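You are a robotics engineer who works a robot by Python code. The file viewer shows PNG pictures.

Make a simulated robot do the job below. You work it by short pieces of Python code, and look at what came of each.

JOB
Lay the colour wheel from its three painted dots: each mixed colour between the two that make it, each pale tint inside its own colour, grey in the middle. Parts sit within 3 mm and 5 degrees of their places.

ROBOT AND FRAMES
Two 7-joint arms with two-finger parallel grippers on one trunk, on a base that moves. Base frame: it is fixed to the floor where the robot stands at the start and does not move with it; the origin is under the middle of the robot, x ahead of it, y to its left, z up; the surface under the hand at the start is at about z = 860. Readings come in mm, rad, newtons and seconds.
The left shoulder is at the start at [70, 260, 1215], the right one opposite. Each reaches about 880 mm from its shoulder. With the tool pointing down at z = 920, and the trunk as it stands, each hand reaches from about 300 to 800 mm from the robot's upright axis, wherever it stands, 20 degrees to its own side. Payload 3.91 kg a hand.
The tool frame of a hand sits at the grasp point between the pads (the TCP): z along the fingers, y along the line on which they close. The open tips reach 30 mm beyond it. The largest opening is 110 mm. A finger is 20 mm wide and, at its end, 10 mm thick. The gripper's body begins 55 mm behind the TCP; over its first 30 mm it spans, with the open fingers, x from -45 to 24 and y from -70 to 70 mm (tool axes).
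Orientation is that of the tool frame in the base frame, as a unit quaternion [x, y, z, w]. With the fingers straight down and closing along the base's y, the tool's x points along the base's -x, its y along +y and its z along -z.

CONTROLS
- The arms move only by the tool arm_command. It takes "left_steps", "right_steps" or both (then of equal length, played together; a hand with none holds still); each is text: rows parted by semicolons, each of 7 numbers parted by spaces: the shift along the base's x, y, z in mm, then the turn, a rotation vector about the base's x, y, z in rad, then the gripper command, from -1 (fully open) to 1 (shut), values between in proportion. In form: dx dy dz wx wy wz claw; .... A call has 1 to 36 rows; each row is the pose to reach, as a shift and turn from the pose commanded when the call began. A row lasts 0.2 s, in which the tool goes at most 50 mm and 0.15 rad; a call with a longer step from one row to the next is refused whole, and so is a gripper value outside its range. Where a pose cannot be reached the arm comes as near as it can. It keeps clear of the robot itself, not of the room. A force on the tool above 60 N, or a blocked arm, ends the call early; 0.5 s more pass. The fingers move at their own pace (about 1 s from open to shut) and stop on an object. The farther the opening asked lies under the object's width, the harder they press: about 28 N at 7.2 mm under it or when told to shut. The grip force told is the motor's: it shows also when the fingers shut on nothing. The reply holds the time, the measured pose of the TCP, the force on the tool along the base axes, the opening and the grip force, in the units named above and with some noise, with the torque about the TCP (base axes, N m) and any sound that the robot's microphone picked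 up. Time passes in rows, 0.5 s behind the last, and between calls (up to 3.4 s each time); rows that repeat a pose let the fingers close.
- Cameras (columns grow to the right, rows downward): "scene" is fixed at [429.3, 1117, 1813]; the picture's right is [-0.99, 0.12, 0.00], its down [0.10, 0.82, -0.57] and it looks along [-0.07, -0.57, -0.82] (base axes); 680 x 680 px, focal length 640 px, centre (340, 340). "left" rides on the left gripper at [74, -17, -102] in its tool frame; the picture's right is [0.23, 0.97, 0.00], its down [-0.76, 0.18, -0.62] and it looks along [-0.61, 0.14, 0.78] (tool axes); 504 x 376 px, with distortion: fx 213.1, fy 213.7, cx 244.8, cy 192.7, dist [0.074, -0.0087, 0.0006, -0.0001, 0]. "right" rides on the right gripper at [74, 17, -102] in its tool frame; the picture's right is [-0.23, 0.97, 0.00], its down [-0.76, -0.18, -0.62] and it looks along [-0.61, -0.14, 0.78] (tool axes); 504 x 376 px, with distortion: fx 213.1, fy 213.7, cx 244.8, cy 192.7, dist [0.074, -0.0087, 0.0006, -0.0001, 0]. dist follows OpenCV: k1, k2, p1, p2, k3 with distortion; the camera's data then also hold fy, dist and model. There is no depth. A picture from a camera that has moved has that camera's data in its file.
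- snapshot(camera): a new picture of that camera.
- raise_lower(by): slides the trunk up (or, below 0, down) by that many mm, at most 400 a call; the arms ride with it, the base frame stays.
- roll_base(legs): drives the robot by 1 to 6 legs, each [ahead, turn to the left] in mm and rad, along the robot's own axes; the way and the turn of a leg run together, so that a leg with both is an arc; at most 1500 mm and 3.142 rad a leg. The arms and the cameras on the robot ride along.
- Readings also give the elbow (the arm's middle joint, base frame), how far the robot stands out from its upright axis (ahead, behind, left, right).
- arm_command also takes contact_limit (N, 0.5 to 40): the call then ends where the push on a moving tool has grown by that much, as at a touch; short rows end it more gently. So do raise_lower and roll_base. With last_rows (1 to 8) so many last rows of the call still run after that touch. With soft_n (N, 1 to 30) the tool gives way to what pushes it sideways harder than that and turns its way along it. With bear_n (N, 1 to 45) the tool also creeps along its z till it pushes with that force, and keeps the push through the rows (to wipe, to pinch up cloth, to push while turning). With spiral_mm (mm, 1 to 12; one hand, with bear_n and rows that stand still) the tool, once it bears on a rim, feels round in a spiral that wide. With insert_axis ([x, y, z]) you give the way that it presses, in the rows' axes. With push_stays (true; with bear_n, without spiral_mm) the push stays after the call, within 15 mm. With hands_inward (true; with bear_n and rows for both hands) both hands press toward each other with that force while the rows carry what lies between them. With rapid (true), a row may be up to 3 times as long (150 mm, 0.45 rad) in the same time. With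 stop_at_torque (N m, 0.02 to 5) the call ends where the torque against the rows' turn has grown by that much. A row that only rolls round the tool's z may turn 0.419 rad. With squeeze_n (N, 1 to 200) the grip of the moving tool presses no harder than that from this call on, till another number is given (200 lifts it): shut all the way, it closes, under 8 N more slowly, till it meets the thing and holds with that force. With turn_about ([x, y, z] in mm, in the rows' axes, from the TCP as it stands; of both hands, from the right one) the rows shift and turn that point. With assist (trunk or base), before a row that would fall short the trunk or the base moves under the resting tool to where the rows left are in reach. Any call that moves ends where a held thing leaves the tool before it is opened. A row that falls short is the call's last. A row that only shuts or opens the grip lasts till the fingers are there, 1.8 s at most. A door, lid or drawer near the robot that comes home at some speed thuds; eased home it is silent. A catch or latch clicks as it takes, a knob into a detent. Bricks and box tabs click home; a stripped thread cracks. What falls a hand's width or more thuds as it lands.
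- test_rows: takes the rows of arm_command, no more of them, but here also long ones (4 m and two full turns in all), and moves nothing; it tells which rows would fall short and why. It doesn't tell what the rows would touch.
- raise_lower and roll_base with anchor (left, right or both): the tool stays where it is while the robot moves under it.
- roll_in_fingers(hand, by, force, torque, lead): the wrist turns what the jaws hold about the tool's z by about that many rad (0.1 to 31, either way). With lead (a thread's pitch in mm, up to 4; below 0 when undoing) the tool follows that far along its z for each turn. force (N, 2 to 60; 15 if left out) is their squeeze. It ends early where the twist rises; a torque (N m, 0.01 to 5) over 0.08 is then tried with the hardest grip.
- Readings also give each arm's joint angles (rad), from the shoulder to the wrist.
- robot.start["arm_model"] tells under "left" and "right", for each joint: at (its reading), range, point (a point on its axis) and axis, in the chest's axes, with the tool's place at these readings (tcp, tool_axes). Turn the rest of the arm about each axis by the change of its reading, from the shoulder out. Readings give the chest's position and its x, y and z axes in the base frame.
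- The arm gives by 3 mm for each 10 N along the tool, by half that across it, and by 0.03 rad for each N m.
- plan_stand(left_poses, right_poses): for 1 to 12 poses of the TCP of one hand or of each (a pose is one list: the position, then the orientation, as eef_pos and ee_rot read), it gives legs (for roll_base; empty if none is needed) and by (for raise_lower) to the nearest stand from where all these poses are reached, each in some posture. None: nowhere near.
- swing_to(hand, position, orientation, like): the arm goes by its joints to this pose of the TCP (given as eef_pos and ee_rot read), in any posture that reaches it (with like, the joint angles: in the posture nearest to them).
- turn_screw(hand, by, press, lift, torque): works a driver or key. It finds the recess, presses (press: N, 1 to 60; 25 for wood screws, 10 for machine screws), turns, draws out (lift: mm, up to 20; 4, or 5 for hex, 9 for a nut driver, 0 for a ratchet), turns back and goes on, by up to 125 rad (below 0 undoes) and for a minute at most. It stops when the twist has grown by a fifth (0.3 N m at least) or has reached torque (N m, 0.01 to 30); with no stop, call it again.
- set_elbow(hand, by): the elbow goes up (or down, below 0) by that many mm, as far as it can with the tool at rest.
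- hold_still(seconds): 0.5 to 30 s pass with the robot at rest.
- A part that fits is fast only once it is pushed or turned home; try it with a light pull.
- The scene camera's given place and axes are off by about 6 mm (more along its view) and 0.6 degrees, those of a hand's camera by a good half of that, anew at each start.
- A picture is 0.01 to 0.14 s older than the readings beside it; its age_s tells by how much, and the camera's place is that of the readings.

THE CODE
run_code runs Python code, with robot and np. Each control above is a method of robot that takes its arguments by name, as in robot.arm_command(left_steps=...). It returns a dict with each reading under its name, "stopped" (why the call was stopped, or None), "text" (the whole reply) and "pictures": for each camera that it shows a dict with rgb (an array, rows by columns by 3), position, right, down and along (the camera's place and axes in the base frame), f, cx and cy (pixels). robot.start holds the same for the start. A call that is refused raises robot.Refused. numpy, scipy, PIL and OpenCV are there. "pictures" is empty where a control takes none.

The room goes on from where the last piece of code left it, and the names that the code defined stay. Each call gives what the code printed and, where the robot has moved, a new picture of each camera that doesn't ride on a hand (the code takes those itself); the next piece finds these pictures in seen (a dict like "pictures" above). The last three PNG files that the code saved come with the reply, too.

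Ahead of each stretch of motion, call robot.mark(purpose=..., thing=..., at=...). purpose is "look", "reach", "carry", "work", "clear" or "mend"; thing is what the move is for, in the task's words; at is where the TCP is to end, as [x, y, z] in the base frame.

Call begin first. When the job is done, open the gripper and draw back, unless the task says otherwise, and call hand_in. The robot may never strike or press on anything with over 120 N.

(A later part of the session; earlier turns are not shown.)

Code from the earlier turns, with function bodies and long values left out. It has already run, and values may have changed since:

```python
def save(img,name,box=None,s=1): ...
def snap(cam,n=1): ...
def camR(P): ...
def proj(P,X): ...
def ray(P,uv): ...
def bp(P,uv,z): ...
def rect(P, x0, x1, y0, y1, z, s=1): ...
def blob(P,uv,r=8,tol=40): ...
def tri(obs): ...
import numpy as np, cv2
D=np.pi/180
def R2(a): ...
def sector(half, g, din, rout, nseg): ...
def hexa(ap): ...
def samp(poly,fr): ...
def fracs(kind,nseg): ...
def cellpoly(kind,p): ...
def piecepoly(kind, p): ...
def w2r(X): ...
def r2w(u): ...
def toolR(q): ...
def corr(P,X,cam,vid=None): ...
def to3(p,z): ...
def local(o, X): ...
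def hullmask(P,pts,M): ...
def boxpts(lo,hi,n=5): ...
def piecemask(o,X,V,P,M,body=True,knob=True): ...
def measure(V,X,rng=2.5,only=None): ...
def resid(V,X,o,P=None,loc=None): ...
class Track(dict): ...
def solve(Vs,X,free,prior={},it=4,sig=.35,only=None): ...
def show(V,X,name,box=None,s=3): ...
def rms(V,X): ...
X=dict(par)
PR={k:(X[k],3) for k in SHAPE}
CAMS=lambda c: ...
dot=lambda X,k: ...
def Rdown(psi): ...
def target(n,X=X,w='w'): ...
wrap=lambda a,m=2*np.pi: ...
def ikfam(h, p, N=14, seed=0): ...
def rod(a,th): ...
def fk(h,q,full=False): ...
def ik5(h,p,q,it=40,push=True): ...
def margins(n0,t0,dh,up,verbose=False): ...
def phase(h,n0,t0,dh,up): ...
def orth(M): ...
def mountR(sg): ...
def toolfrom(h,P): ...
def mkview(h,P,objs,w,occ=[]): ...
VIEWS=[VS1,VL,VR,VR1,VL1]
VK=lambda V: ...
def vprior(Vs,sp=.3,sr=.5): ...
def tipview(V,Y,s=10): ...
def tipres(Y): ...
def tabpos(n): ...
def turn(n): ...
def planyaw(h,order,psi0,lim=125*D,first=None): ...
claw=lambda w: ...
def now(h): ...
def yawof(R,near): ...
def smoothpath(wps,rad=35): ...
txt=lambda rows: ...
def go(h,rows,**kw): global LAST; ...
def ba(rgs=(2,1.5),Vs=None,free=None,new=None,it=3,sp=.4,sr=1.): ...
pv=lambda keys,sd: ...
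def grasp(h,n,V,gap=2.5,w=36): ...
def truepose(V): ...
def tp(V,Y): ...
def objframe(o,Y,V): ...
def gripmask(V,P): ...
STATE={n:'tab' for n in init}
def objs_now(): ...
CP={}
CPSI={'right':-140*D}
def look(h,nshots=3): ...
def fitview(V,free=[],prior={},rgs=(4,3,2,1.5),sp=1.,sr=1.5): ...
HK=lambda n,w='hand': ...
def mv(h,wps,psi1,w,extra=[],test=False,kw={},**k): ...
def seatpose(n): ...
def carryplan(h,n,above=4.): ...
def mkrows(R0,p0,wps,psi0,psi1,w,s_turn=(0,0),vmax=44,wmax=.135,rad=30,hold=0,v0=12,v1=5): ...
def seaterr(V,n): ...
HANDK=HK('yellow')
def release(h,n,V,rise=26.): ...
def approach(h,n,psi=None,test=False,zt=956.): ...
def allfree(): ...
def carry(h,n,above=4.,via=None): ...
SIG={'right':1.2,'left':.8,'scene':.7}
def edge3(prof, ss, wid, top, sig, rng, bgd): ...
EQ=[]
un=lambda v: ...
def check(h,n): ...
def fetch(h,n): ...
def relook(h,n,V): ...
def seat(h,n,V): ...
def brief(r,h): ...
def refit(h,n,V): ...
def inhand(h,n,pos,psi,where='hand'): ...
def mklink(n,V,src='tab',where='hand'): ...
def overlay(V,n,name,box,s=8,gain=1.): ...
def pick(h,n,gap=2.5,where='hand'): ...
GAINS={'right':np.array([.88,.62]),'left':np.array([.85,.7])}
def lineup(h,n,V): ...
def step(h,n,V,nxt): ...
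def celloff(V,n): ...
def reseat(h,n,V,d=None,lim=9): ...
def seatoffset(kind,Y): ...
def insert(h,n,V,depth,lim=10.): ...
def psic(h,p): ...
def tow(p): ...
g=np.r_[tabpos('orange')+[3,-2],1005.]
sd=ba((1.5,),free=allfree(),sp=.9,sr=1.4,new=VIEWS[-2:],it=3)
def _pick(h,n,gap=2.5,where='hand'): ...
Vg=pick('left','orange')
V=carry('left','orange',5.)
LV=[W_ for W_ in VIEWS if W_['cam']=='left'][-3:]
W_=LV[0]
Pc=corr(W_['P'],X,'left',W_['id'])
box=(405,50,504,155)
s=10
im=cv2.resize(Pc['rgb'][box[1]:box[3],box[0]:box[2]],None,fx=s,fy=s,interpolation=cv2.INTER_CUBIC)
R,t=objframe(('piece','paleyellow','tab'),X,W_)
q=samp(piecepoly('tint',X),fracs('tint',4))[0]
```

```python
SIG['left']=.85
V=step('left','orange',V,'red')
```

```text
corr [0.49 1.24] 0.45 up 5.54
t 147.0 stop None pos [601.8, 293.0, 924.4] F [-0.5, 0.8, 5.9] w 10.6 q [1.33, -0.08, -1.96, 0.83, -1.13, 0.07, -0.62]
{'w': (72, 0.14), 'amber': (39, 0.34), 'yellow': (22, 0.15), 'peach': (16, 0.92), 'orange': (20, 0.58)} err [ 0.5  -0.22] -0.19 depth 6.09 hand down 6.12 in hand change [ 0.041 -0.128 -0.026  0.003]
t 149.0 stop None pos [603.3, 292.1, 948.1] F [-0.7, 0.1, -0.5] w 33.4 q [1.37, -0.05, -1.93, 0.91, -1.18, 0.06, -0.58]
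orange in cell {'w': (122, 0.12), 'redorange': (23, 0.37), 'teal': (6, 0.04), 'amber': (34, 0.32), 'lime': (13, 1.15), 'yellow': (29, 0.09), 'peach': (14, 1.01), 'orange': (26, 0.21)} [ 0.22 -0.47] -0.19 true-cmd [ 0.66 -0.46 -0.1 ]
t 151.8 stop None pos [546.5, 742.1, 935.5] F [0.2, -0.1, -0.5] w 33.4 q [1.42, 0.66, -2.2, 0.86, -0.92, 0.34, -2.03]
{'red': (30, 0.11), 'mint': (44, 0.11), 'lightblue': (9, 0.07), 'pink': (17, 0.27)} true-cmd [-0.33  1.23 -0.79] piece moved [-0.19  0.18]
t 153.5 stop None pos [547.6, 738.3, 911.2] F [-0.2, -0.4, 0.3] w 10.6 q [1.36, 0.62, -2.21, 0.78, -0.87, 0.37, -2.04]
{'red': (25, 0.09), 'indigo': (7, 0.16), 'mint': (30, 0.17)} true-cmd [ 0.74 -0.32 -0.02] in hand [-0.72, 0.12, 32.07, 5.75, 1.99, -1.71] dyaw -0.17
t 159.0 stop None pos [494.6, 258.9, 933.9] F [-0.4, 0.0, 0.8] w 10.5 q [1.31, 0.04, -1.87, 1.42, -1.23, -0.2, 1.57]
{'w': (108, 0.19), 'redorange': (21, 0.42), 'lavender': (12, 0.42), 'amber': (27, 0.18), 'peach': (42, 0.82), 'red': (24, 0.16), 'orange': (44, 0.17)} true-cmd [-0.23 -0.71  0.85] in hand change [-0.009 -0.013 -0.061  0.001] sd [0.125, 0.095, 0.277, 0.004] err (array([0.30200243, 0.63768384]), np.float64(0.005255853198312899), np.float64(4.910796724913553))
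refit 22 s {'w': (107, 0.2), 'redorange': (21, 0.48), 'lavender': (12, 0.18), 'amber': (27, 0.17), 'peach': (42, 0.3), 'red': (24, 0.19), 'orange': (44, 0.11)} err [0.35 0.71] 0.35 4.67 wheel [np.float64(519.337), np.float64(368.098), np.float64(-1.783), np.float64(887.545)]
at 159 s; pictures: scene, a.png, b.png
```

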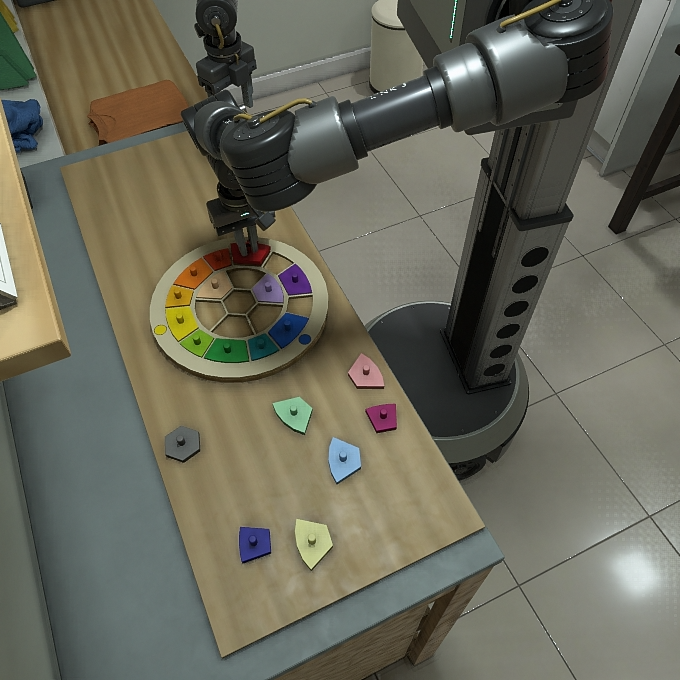

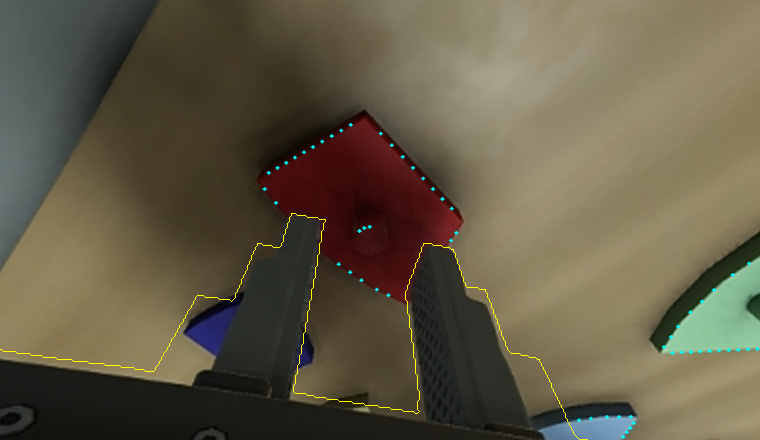

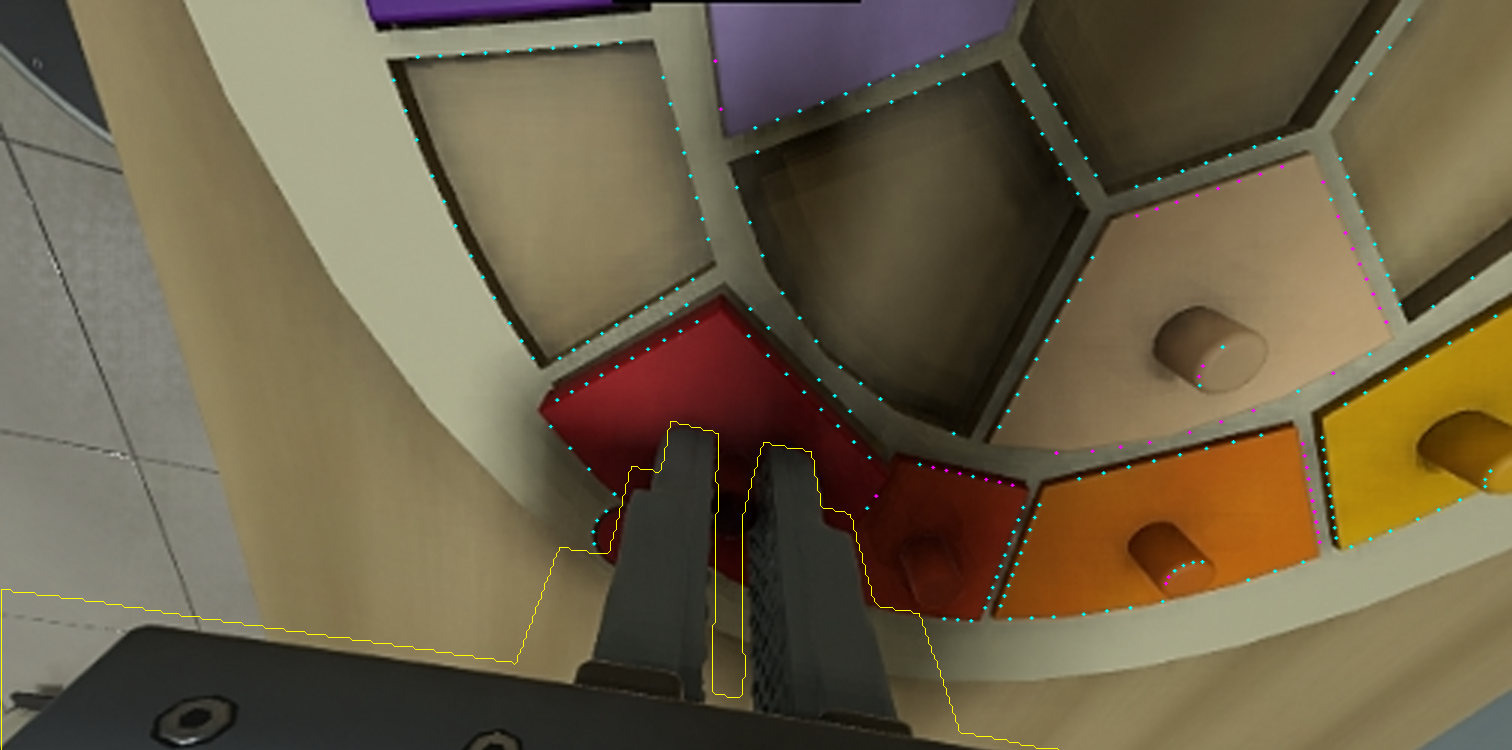

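```python
V=step('left','red',V,'magenta')
```

```text
corr [0.35 0.71] 0.35 up 4.67
t 160.9 stop None pos [495.8, 259.8, 923.5] F [0.2, 0.0, 4.5] w 10.5 q [1.31, 0.04, -1.9, 1.4, -1.2, -0.2, 1.56]
{'w': (93, 0.22), 'redorange': (25, 0.51), 'lavender': (12, 0.13), 'amber': (21, 0.13), 'peach': (46, 0.26), 'red': (22, 0.34), 'orange': (44, 0.14)} err [0.51 0.27] -0.38 depth 6.2 hand down 6.29 in hand change [ 0.186 -0.146 -0.088  0.004]
t 162.8 stop None pos [494.9, 258.8, 947.9] F [0.1, 0.8, 0.2] w 33.6 q [1.35, 0.05, -1.87, 1.45, -1.24, -0.19, 1.61]
red in cell {'w': (106, 0.17), 'redorange': (20, 0.43), 'lavender': (12, 0.14), 'amber': (34, 0.23), 'peach': (44, 0.32), 'red': (20, 0.09), 'orange': (45, 0.13)} [0.62 0.43] 0.32 true-cmd [ 0.33  0.07 -0.5 ]
t 165.6 stop None pos [293.4, 634.9, 936.3] F [0.1, 0.4, -0.2] w 33.6 q [1.35, 1.2, -2.09, 2.09, -0.95, -0.41, 0.13]
{'w': (23, 0.15), 'blue': (16, 0.42), 'teal': (26, 0.22), 'mint': (42, 0.24), 'lightblue': (17, 0.05), 'magenta': (32, 0.14), 'pink': (10, 0.08)} true-cmd [0.83 0.87 0.23] piece moved [-0.32  0.11]
t 167.2 stop None pos [292.7, 633.2, 910.4] F [-0.3, -0.1, 2.4] w 10.3 q [1.27, 1.16, -2.09, 2.02, -0.87, -0.43, 0.09]
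{'teal': (6, 0.35), 'mint': (20, 0.12), 'lightblue': (16, 0.05), 'magenta': (23, 0.16)} true-cmd [-0.36 -0.29 -0.51] in hand [-0.2, -0.11, 32.5, 6.88, -1.58, -0.43] dyaw 0.07
t 170.4 stop None pos [443.3, 282.8, 932.9] F [0.2, -0.3, -0.7] w 10.4 q [1.36, 0.12, -1.97, 1.7, -1.17, -0.26, 0.11]
{'w': (75, 0.12), 'redorange': (12, 0.76), 'lavender': (36, 0.32), 'purple': (34, 0.68), 'red': (36, 0.43), 'magenta': (16, 0.75)} true-cmd [-0.07 -0.44 -0.45] in hand change [ 0.685  0.503  0.039 -0.006] sd [0.25, 0.195, 0.293, 0.007] err (array([-0.72012567,  0.79156732]), np.float64(0.006232064480069965), np.float64(3.511352990531009))
refit 20 s {'w': (77, 0.12), 'redorange': (12, 0.83), 'lavender': (36, 0.23), 'purple': (33, 0.64), 'red': (36, 0.19), 'magenta': (17, 0.82)} err [-0.46  0.61] 0.31 4.1 wheel [np.float64(519.343), np.float64(368.103), np.float64(-1.783), np.float64(887.461)]
at 170 s; pictures: scene, a.png, b.png
```

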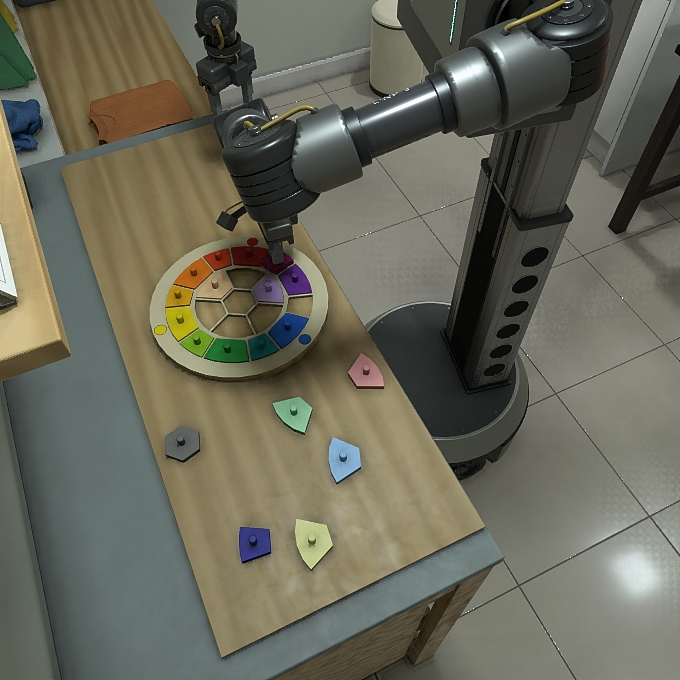

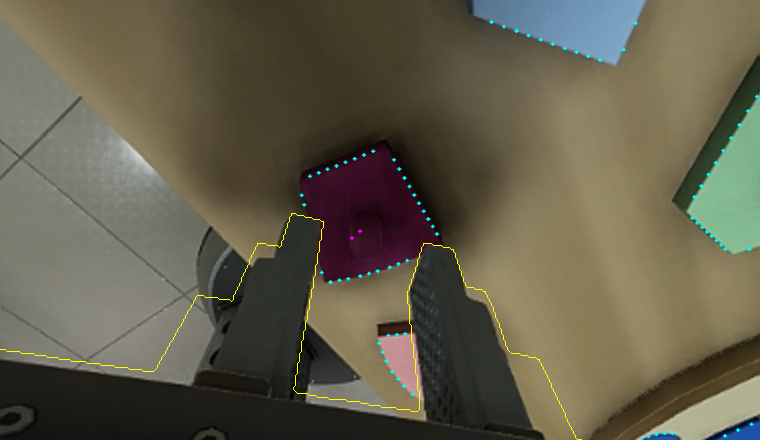

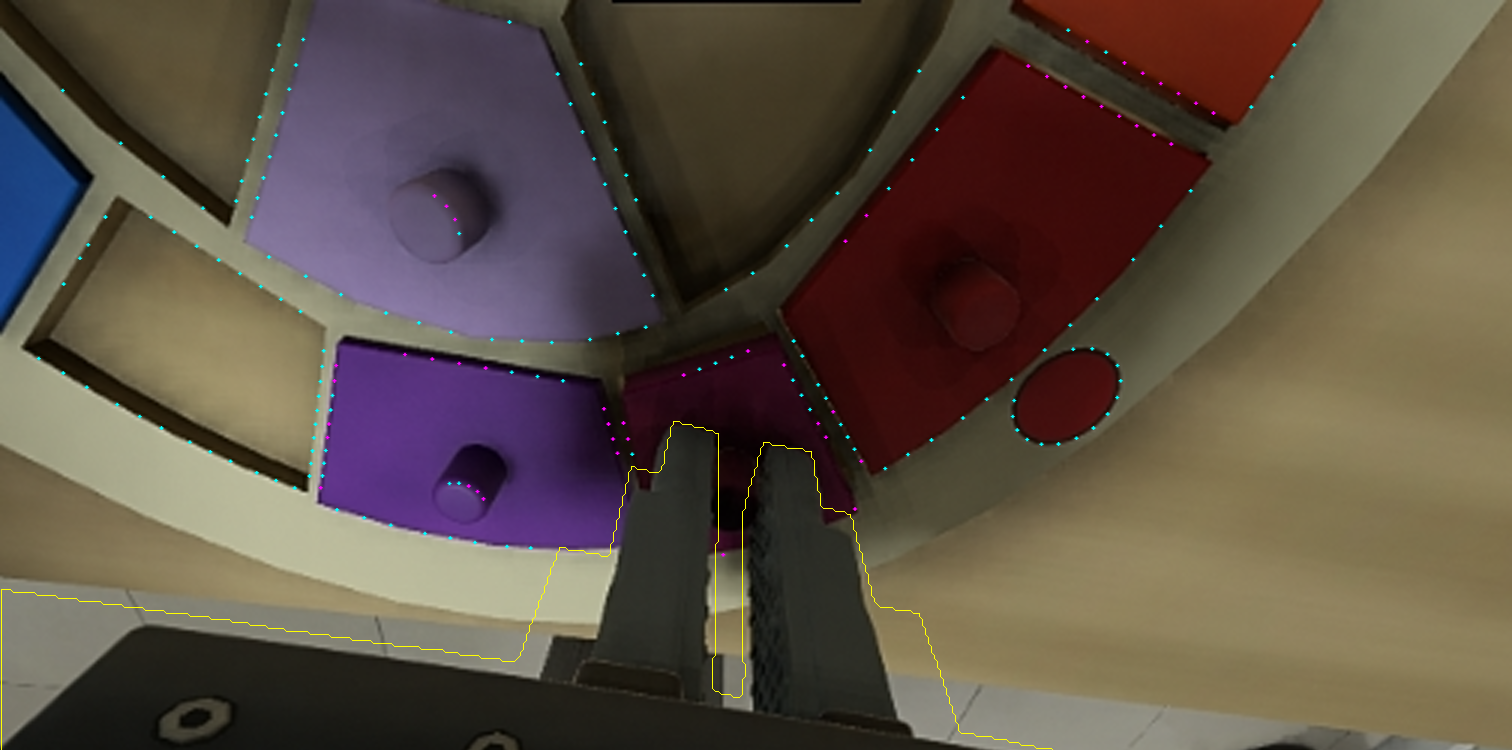

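```python
Vg=VIEWS[-2]; print([round(X[k],3) for k in HK('magenta')])
overlay(V,'magenta','a.png',(195,95,300,200),10,2.5); overlay(Vg,'magenta','b.png',(195,95,300,200),10,2.5)
Y=dict(X); kk=HK('magenta'); o=('piece','magenta','hand')
for rg in(3,2.5,2):
    measure(V,Y,rg,only=[o]); sd=solve([V],Y,kk,{kk[0]:(X[kk[0]],1.5),kk[1]:(0,.7),kk[2]:(X[kk[2]],.7),kk[3]:(X[kk[3]],.03),kk[4]:(0,10),kk[5]:(0,30)},only=[o])
print([round(Y[k],3) for k in kk],[round(sd[k],3) for k in kk],resid(V,Y,o).round(2))
```

```text
[np.float64(0.203), np.float64(0.106), np.float64(32.126), np.float64(6.874), np.float64(-1.989), np.float64(1.772)]
[np.float64(0.201), np.float64(0.05), np.float64(32.721), np.float64(6.8), np.float64(-4.089), np.float64(5.099)] [np.float64(0.276), np.float64(0.166), np.float64(0.559), np.float64(0.011), np.float64(9.241), np.float64(15.695)] [ 0.26  0.23  0.34  0.12  0.41  0.43  0.56  0.45  0.18 -0.32  0.24  0.24
  0.15  0.22  0.16  0.09  0.07 -0.29  0.21 -0.3  -0.24 -0.37]
at 170 s; pictures: a.png, b.png
```

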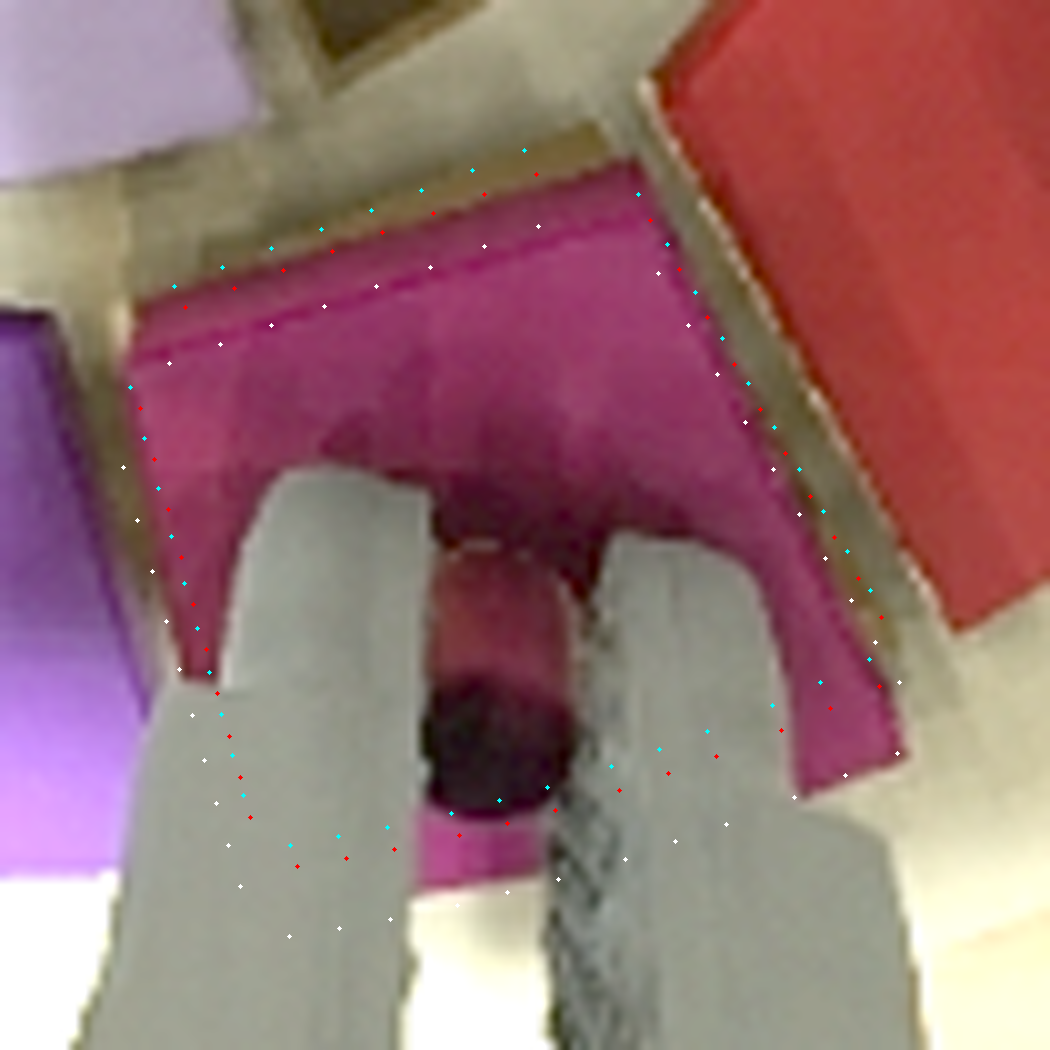

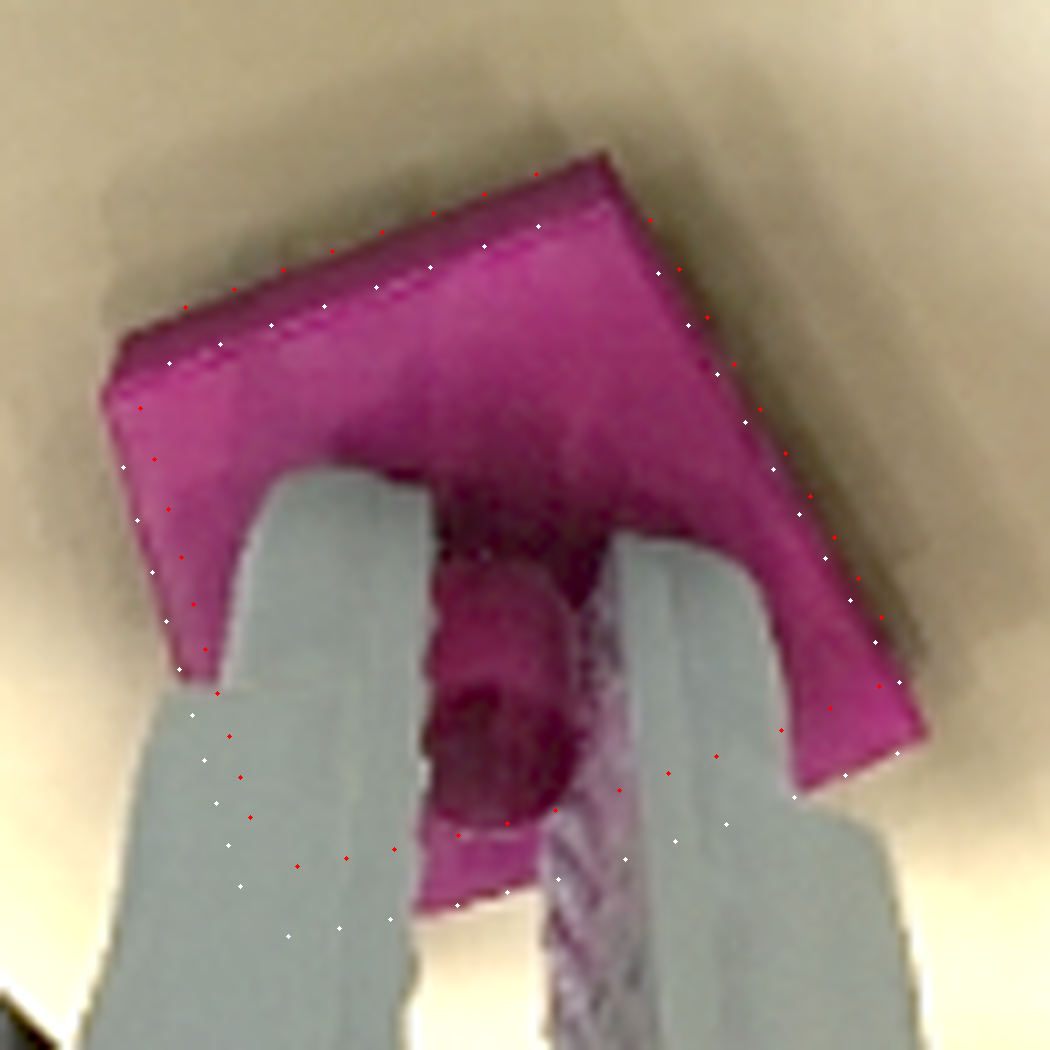

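```python
def rehold(h,n,V):
    old=STATE[n]; new='hand%d'%(len(HANDK)); k0=HK(n,old); k=HK(n,new)
    X.update({a:X[b] for a,b in zip(k,k0)})
    PR.update(zip(k,[(X[k0[0]],1.),(0,.4),(X[k0[2]],.5),(X[k0[3]],.1),(0,8),(0,15)])); HANDK.extend(k); STATE[n]=new
    o=('piece',n,new); V['objs']=[o if q==('piece',n,old) else q for q in V['objs']]; V['m'].pop(('piece',n,old),None)
    for rg in(4,3,2.5,2,1.5):
        measure(V,X,rg,only=[o]); solve([V],X,k,PR,only=[o],sig=.35 if rg<3 else 1)
    print('new hold',[round(float(X[a]-X[b]),3) for a,b in zip(k,k0)],rms(V,X)[n])
rehold('left','magenta',V)
ba((1.5,),free=allfree(),sp=.9,sr=1.4,new=VIEWS[-3:],it=3); print(rms(V,X),seaterr(V,'magenta'),[round(float(X[k]),3) for k in HK('magenta',STATE['magenta'])]); CP['left']=tp(V,X)[1]
V=lineup('left','magenta',V)
Y=dict(X); kk=HK('magenta',STATE['magenta']); o=('piece','magenta',STATE['magenta'])
solve([V],Y,kk,{**PR,kk[2]:(X[kk[2]],.2)},only=[o]); print(rms(V,X),[round(float(Y[k]-X[k]),3) for k in kk])
overlay(V,'magenta','a.png',(195,95,300,200),10,2.5)
```

```text
new hold [0.115, -0.117, 0.256, -0.089, 0.921, 0.733] (22, 0.16)
{'w': (77, 0.11), 'redorange': (12, 0.76), 'lavender': (36, 0.26), 'purple': (32, 0.61), 'red': (37, 0.16), 'magenta': (22, 0.12)} (array([-0.47333386,  0.51486084]), np.float64(0.09189344610904193), np.float64(3.829916603995116)) [0.26, 0.06, 32.367, 6.787, -0.827, 3.437]
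t 170.9 stop None pos [441.8, 284.6, 931.8] F [-0.1, 0.5, -0.5] w 10.4 q [1.35, 0.12, -1.98, 1.69, -1.16, -0.26, 0.19]
lineup applied [-0.4   0.36] left [0.61 0.13] 0.15 1.73
{'w': (75, 0.12), 'redorange': (15, 0.5), 'lavender': (31, 0.34), 'purple': (34, 0.61), 'red': (36, 0.13), 'magenta': (22, 0.26)} [-0.093, -0.057, 0.041, 0.009, 0.168, -2.304]
at 171 s; pictures: scene, a.png
```

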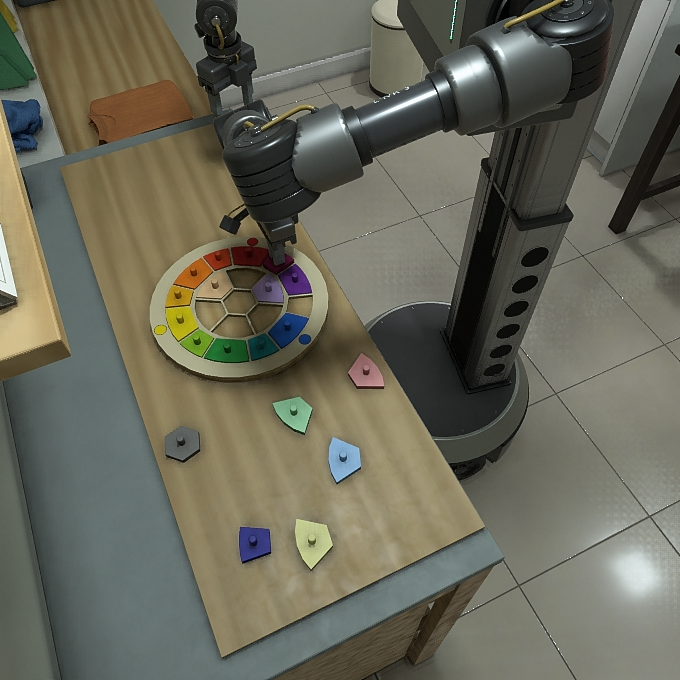

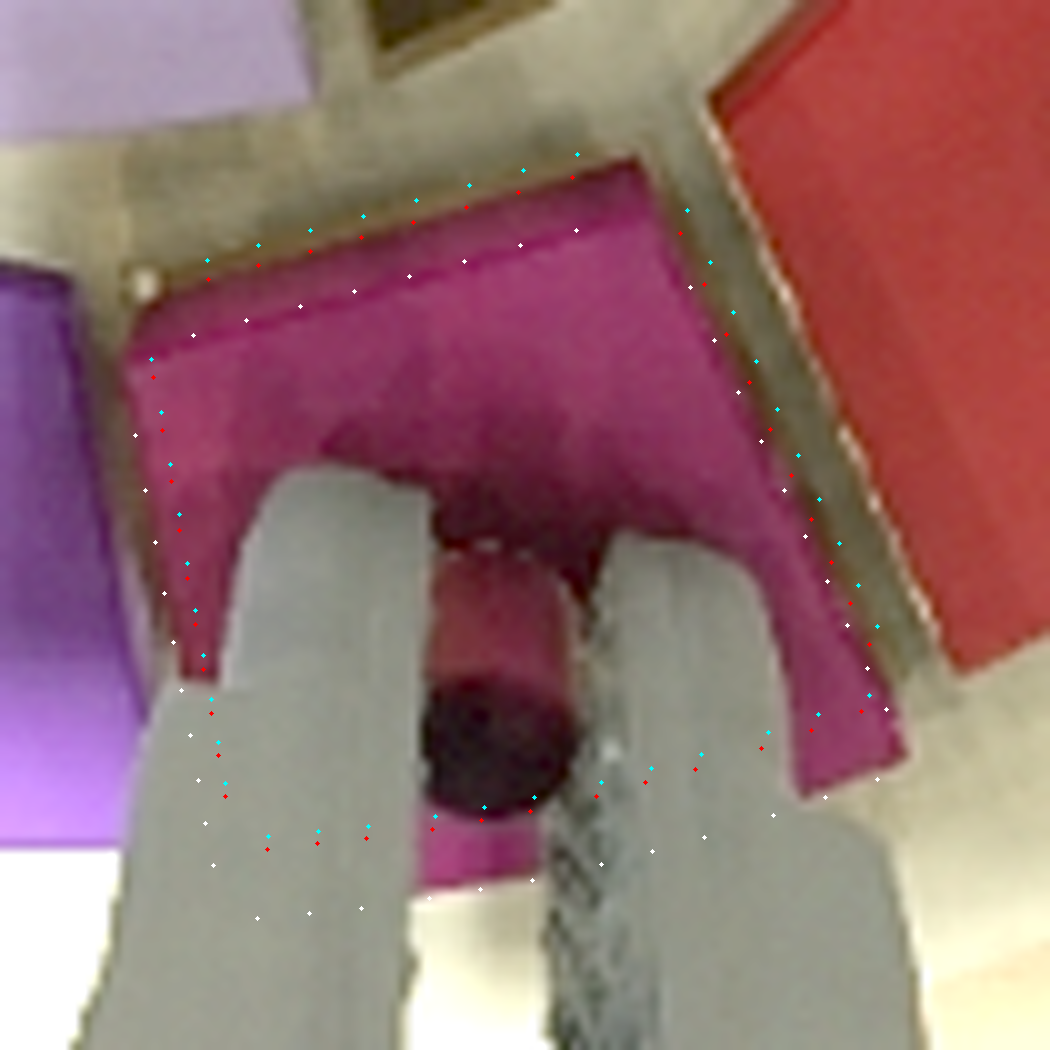

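```python
k=HK('magenta',STATE['magenta'])[3]; X[k]+=.004
V=step('left','magenta',V,'indigo')
```

```text
corr [0.61 0.13] -0.08 up 1.73
t 172.5 stop None pos [442.1, 284.7, 925.0] F [0.9, -0.1, 4.4] w 10.4 q [1.34, 0.12, -1.99, 1.67, -1.15, -0.27, 0.17]
{'w': (67, 0.12), 'redorange': (15, 0.27), 'lavender': (33, 0.34), 'purple': (33, 0.72), 'red': (37, 0.11), 'magenta': (21, 0.23)} err [-0.28 -0.37] -0.34 depth 5.35 hand down 5.24 in hand change [ 0.235 -0.01   0.107  0.005]
t 174.5 stop None pos [443.2, 284.0, 949.1] F [0.0, -0.2, -0.8] w 33.5 q [1.38, 0.13, -1.96, 1.73, -1.19, -0.25, 0.22]
magenta in cell {'w': (80, 0.12), 'redorange': (15, 0.65), 'blue': (11, 0.04), 'lavender': (30, 0.31), 'purple': (31, 0.61), 'red': (34, 0.12), 'magenta': (30, 0.14)} [-0.12 -0.07] -0.45 true-cmd [ 0.28 -0.1   0.79]
t 177.7 stop None pos [518.4, 815.7, 936.2] F [-0.5, 0.0, -0.5] w 33.5 q [1.38, 0.7, -2.26, 0.67, -0.89, 0.5, -2.11]
{'indigo': (33, 0.3), 'paleyellow': (13, 0.09), 'lightblue': (43, 0.08)} true-cmd [ 1.76  0.36 -0.58] piece moved [0.13 0.4 ]
t 179.4 stop None pos [515.2, 815.2, 909.5] F [-0.1, 0.2, -1.0] w 10.6 q [1.31, 0.67, -2.27, 0.59, -0.83, 0.53, -2.1]
{'indigo': (25, 0.14), 'lightblue': (27, 0.09)} true-cmd [-1.24 -1.21 -0.67] in hand [-0.1, 0.13, 32.36, 3.76, 1.16, 0.03] dyaw 0.08
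t 185.3 stop None pos [407.2, 391.2, 932.7] F [0.3, 0.0, -0.5] w 10.6 q [1.34, 0.43, -1.97, 1.93, -1.17, -0.37, 2.08]
{'w': (59, 0.1), 'blue': (45, 0.16), 'green': (43, 0.26), 'teal': (42, 0.25), 'purple': (14, 0.34), 'lime': (19, 0.18), 'indigo': (20, 0.3)} true-cmd [-0.71 -1.09 -0.79] in hand change [-0.376  0.077 -0.025 -0.002] sd [0.218, 0.211, 0.291, 0.005] err (array([0.37430104, 1.35811212]), np.float64(0.0011007297974465757), np.float64(3.2379151319888706))
refit 22 s {'w': (59, 0.09), 'blue': (45, 0.14), 'green': (43, 0.25), 'teal': (42, 0.26), 'purple': (14, 0.22), 'lime': (19, 0.16), 'indigo': (20, 0.24)} err [0.6  1.12] -0.01 3.34 wheel [np.float64(519.348), np.float64(368.154), np.float64(-1.783), np.float64(887.43)]
at 185 s; pictures: scene, a.png, b.png
```

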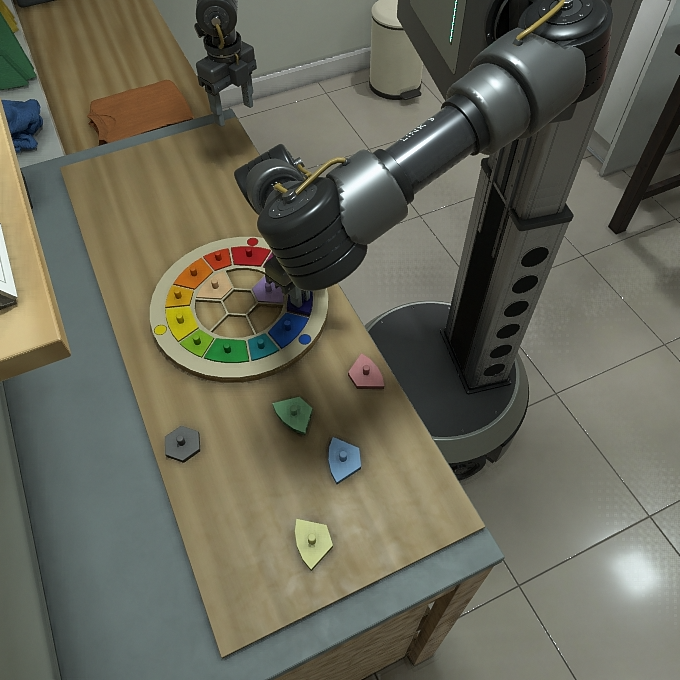

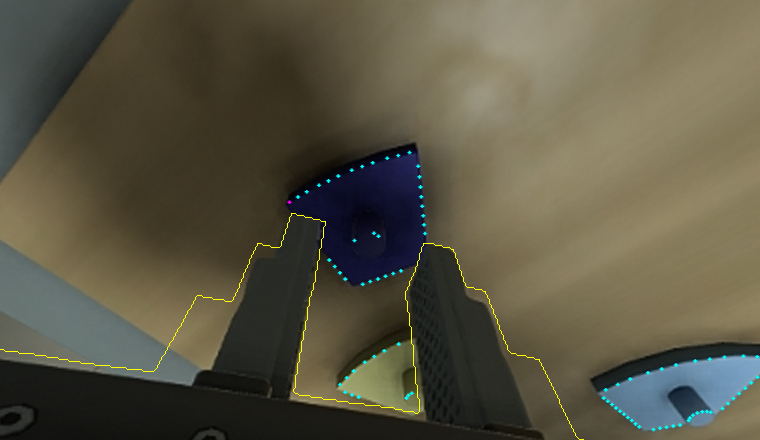

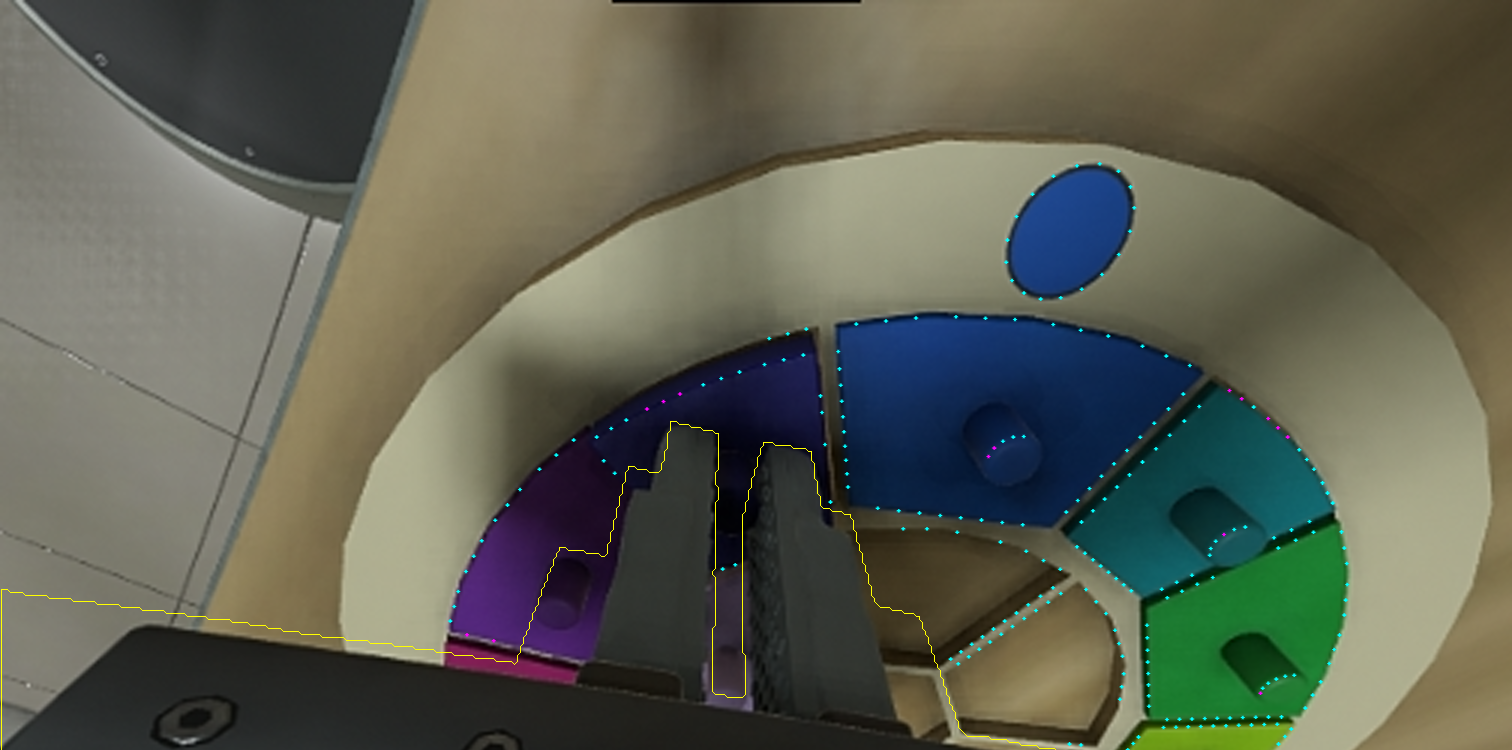

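```python
V=step('left','indigo',V,'pink')
```

```text
corr [0.6  1.12] -0.01 up 3.34
t 187.0 stop None pos [407.4, 393.2, 923.8] F [1.5, -2.3, -0.3] w 10.6 q [1.32, 0.43, -1.98, 1.91, -1.15, -0.39, 2.05]
{'w': (53, 0.07), 'blue': (43, 0.15), 'green': (43, 0.24), 'teal': (43, 0.3), 'purple': (14, 0.15), 'lime': (14, 0.14), 'indigo': (25, 0.06)} err [ 0.41 -0.7 ] 0.1 depth 5.62 hand down 5.59 in hand change [ 0.139 -0.029  0.034 -0.002]
t 188.4 stop None pos [405.9, 393.3, 950.3] F [-0.1, -0.8, -0.1] w 34.5 q [1.37, 0.44, -1.98, 1.97, -1.18, -0.35, 2.11]
indigo in cell {'w': (55, 0.09), 'blue': (41, 0.13), 'green': (46, 0.3), 'teal': (41, 0.28), 'lavender': (36, 0.18), 'lime': (30, 0.09), 'indigo': (31, 0.14)} [ 0.39 -0.63] 0.19 true-cmd [-0.54 -0.43  1.36]
t 191.3 stop None pos [306.4, 547.2, 936.2] F [-0.6, -0.4, -0.9] w 34.5 q [1.36, 0.93, -2.14, 2.18, -1.0, -0.51, 0.4]
{'w': (27, 0.11), 'blue': (43, 0.14), 'teal': (8, 0.96), 'lavender': (25, 0.22), 'indigo': (28, 0.07), 'pink': (36, 0.13)} true-cmd [-0.94  1.32 -0.39] piece moved [0.06 0.28]
t 193.0 stop None pos [309.2, 545.4, 911.4] F [0.3, -0.4, 1.1] w 10.6 q [1.29, 0.91, -2.13, 2.11, -0.94, -0.52, 0.34]
{'w': (13, 0.07), 'blue': (33, 0.1), 'lavender': (7, 0.15), 'pink': (25, 0.1)} true-cmd [ 1.46 -0.58 -0.  ] in hand [-0.6, 0.02, 32.57, 5.71, -2.85, -0.53] dyaw -0.13
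t 196.0 stop None pos [506.8, 311.8, 934.2] F [-0.3, 0.4, 0.4] w 10.6 q [1.37, 0.15, -1.95, 1.48, -1.15, -0.17, 1.56]
{'w': (108, 0.17), 'lavender': (29, 0.34), 'purple': (15, 0.8), 'amber': (42, 0.17), 'yellow': (30, 0.16), 'peach': (22, 0.24), 'red': (16, 0.61), 'magenta': (45, 0.27), 'pink': (25, 0.07), 'orange': (26, 0.2)} true-cmd [ 0.61 -0.61 -0.18] in hand change [-0.012 -0.003  0.037  0.001] sd [0.13, 0.112, 0.267, 0.005] err (array([-0.7282858 ,  0.65883171]), np.float64(0.0034434870455637423), np.float64(3.7869699182286922))
refit 30 s {'w': (108, 0.17), 'lavender': (29, 0.3), 'purple': (15, 0.81), 'amber': (42, 0.18), 'yellow': (30, 0.16), 'peach': (22, 0.24), 'red': (15, 0.59), 'magenta': (45, 0.24), 'pink': (25, 0.08), 'orange': (26, 0.19)} err [-0.72  0.67] 0.23 3.83 wheel [np.float64(519.35), np.float64(368.165), np.float64(-1.783), np.float64(887.432)]
at 196 s; pictures: scene, a.png, b.png
```

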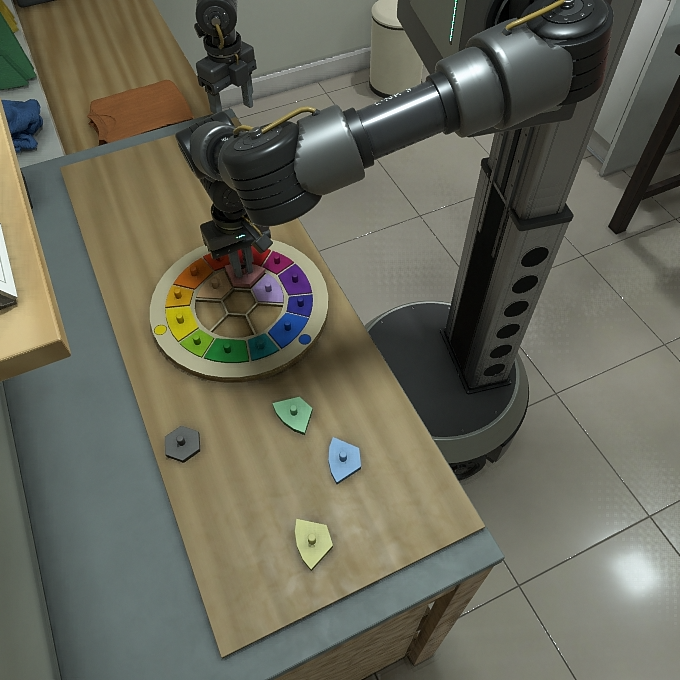

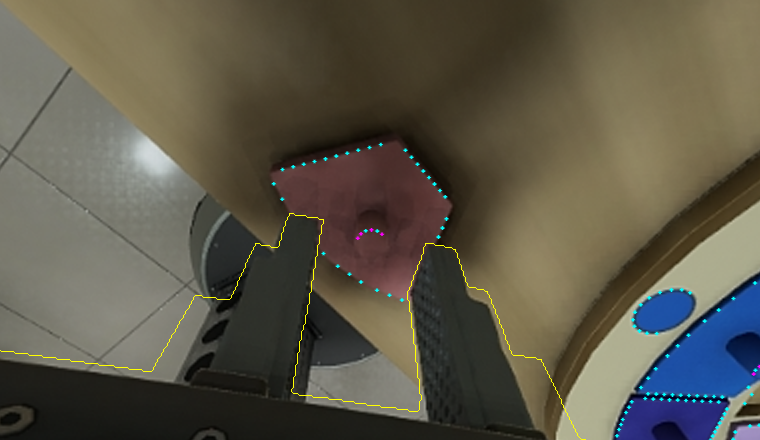

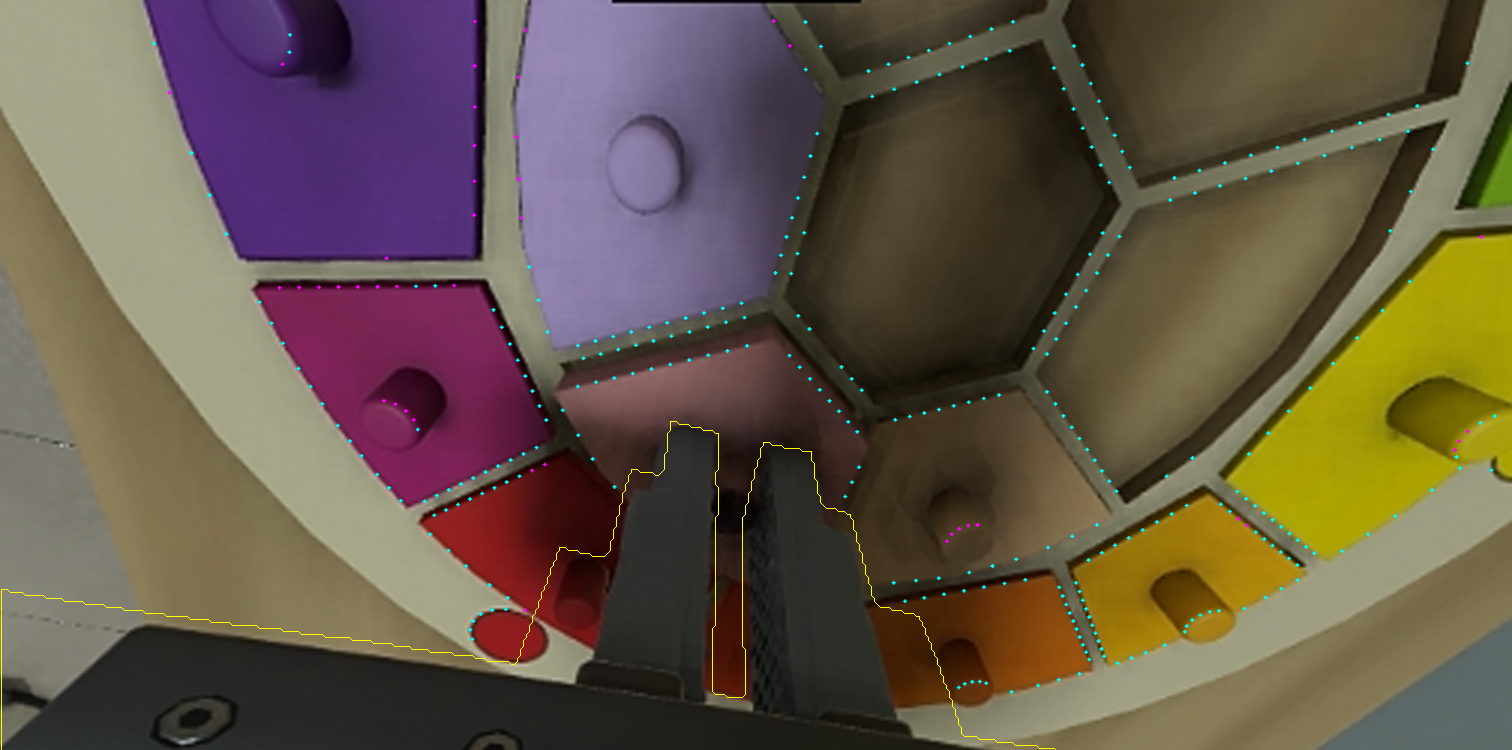

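```python
GAINS['left']=np.array([.8,.55])
V=step('left','pink',V,'paleyellow')
```

```text
corr [-0.72  0.67] 0.23 up 3.83
t 197.7 stop None pos [505.9, 311.2, 924.8] F [0.4, 0.0, -0.4] w 10.6 q [1.35, 0.14, -1.95, 1.45, -1.13, -0.17, 1.55]
{'w': (97, 0.18), 'lavender': (28, 0.3), 'purple': (18, 0.78), 'amber': (42, 0.14), 'yellow': (22, 0.13), 'peach': (21, 0.25), 'red': (18, 0.59), 'magenta': (38, 0.17), 'pink': (25, 1.12), 'orange': (24, 0.15)} err [-0.54  0.32] -0.37 depth 6.09 hand down 6.08 in hand change [-0.092  0.186  0.009  0.001]
t 199.3 stop None pos [505.2, 312.7, 948.4] F [-0.4, 0.3, 0.1] w 34.3 q [1.39, 0.16, -1.92, 1.52, -1.18, -0.16, 1.6]
pink in cell {'w': (102, 0.16), 'redorange': (24, 0.48), 'lavender': (29, 0.16), 'purple': (16, 0.77), 'amber': (41, 0.13), 'lime': (10, 0.38), 'yellow': (36, 0.46), 'peach': (19, 0.15), 'red': (27, 0.44), 'magenta': (44, 0.31), 'pink': (28, 0.3), 'orange': (17, 0.25)} [-0.92 -0.13] -0.56 true-cmd [-0.7   0.83  0.15]
t 202.6 stop None pos [431.4, 822.4, 938.0] F [-0.4, -1.4, -0.2] w 34.3 q [1.45, 1.0, -2.19, 1.14, -0.88, 0.22, -0.41]
{'grey': (42, 0.2), 'paleyellow': (32, 0.3)} true-cmd [ 0.97 -0.53  1.3 ] piece moved [-0.29  0.67]
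t 204.5 stop None pos [429.2, 824.4, 909.0] F [0.5, -0.2, -0.6] w 10.7 q [1.37, 0.97, -2.18, 1.07, -0.82, 0.23, -0.41]
{'grey': (7, 0.14), 'paleyellow': (22, 0.31)} true-cmd [-0.92  0.19 -1.03] in hand [-0.05, 0.14, 32.38, 2.28, 0.99, -0.67] dyaw -0.2
t 208.2 stop None pos [575.8, 384.7, 933.3] F [-0.2, -0.3, 0.4] w 10.6 q [1.38, 0.21, -1.96, 1.2, -1.11, -0.02, 0.49]
{'w': (94, 0.12), 'blue': (14, 0.4), 'green': (13, 0.5), 'teal': (13, 0.18), 'lavender': (24, 0.12), 'amber': (29, 0.25), 'lime': (23, 0.17), 'yellow': (42, 0.25), 'indigo': (17, 0.41), 'paleyellow': (15, 0.66)} true-cmd [ 0.43 -0.83 -0.39] in hand change [-0.026 -0.043  0.001  0.007] sd [0.264, 0.234, 0.297, 0.007] err (array([-0.45494841,  0.84424931]), np.float64(-0.005593983970214378), np.float64(3.6114296441215856))
refit 26 s {'w': (94, 0.11), 'blue': (14, 0.39), 'green': (13, 0.51), 'teal': (13, 0.16), 'lavender': (24, 0.14), 'amber': (30, 0.24), 'lime': (23, 0.15), 'yellow': (42, 0.22), 'indigo': (17, 0.35), 'paleyellow': (16, 0.68)} err [-0.55  0.74] 0.08 4.08 wheel [np.float64(519.343), np.float64(368.166), np.float64(-1.783), np.float64(887.366)]
at 208 s; pictures: scene, a.png, b.png
```

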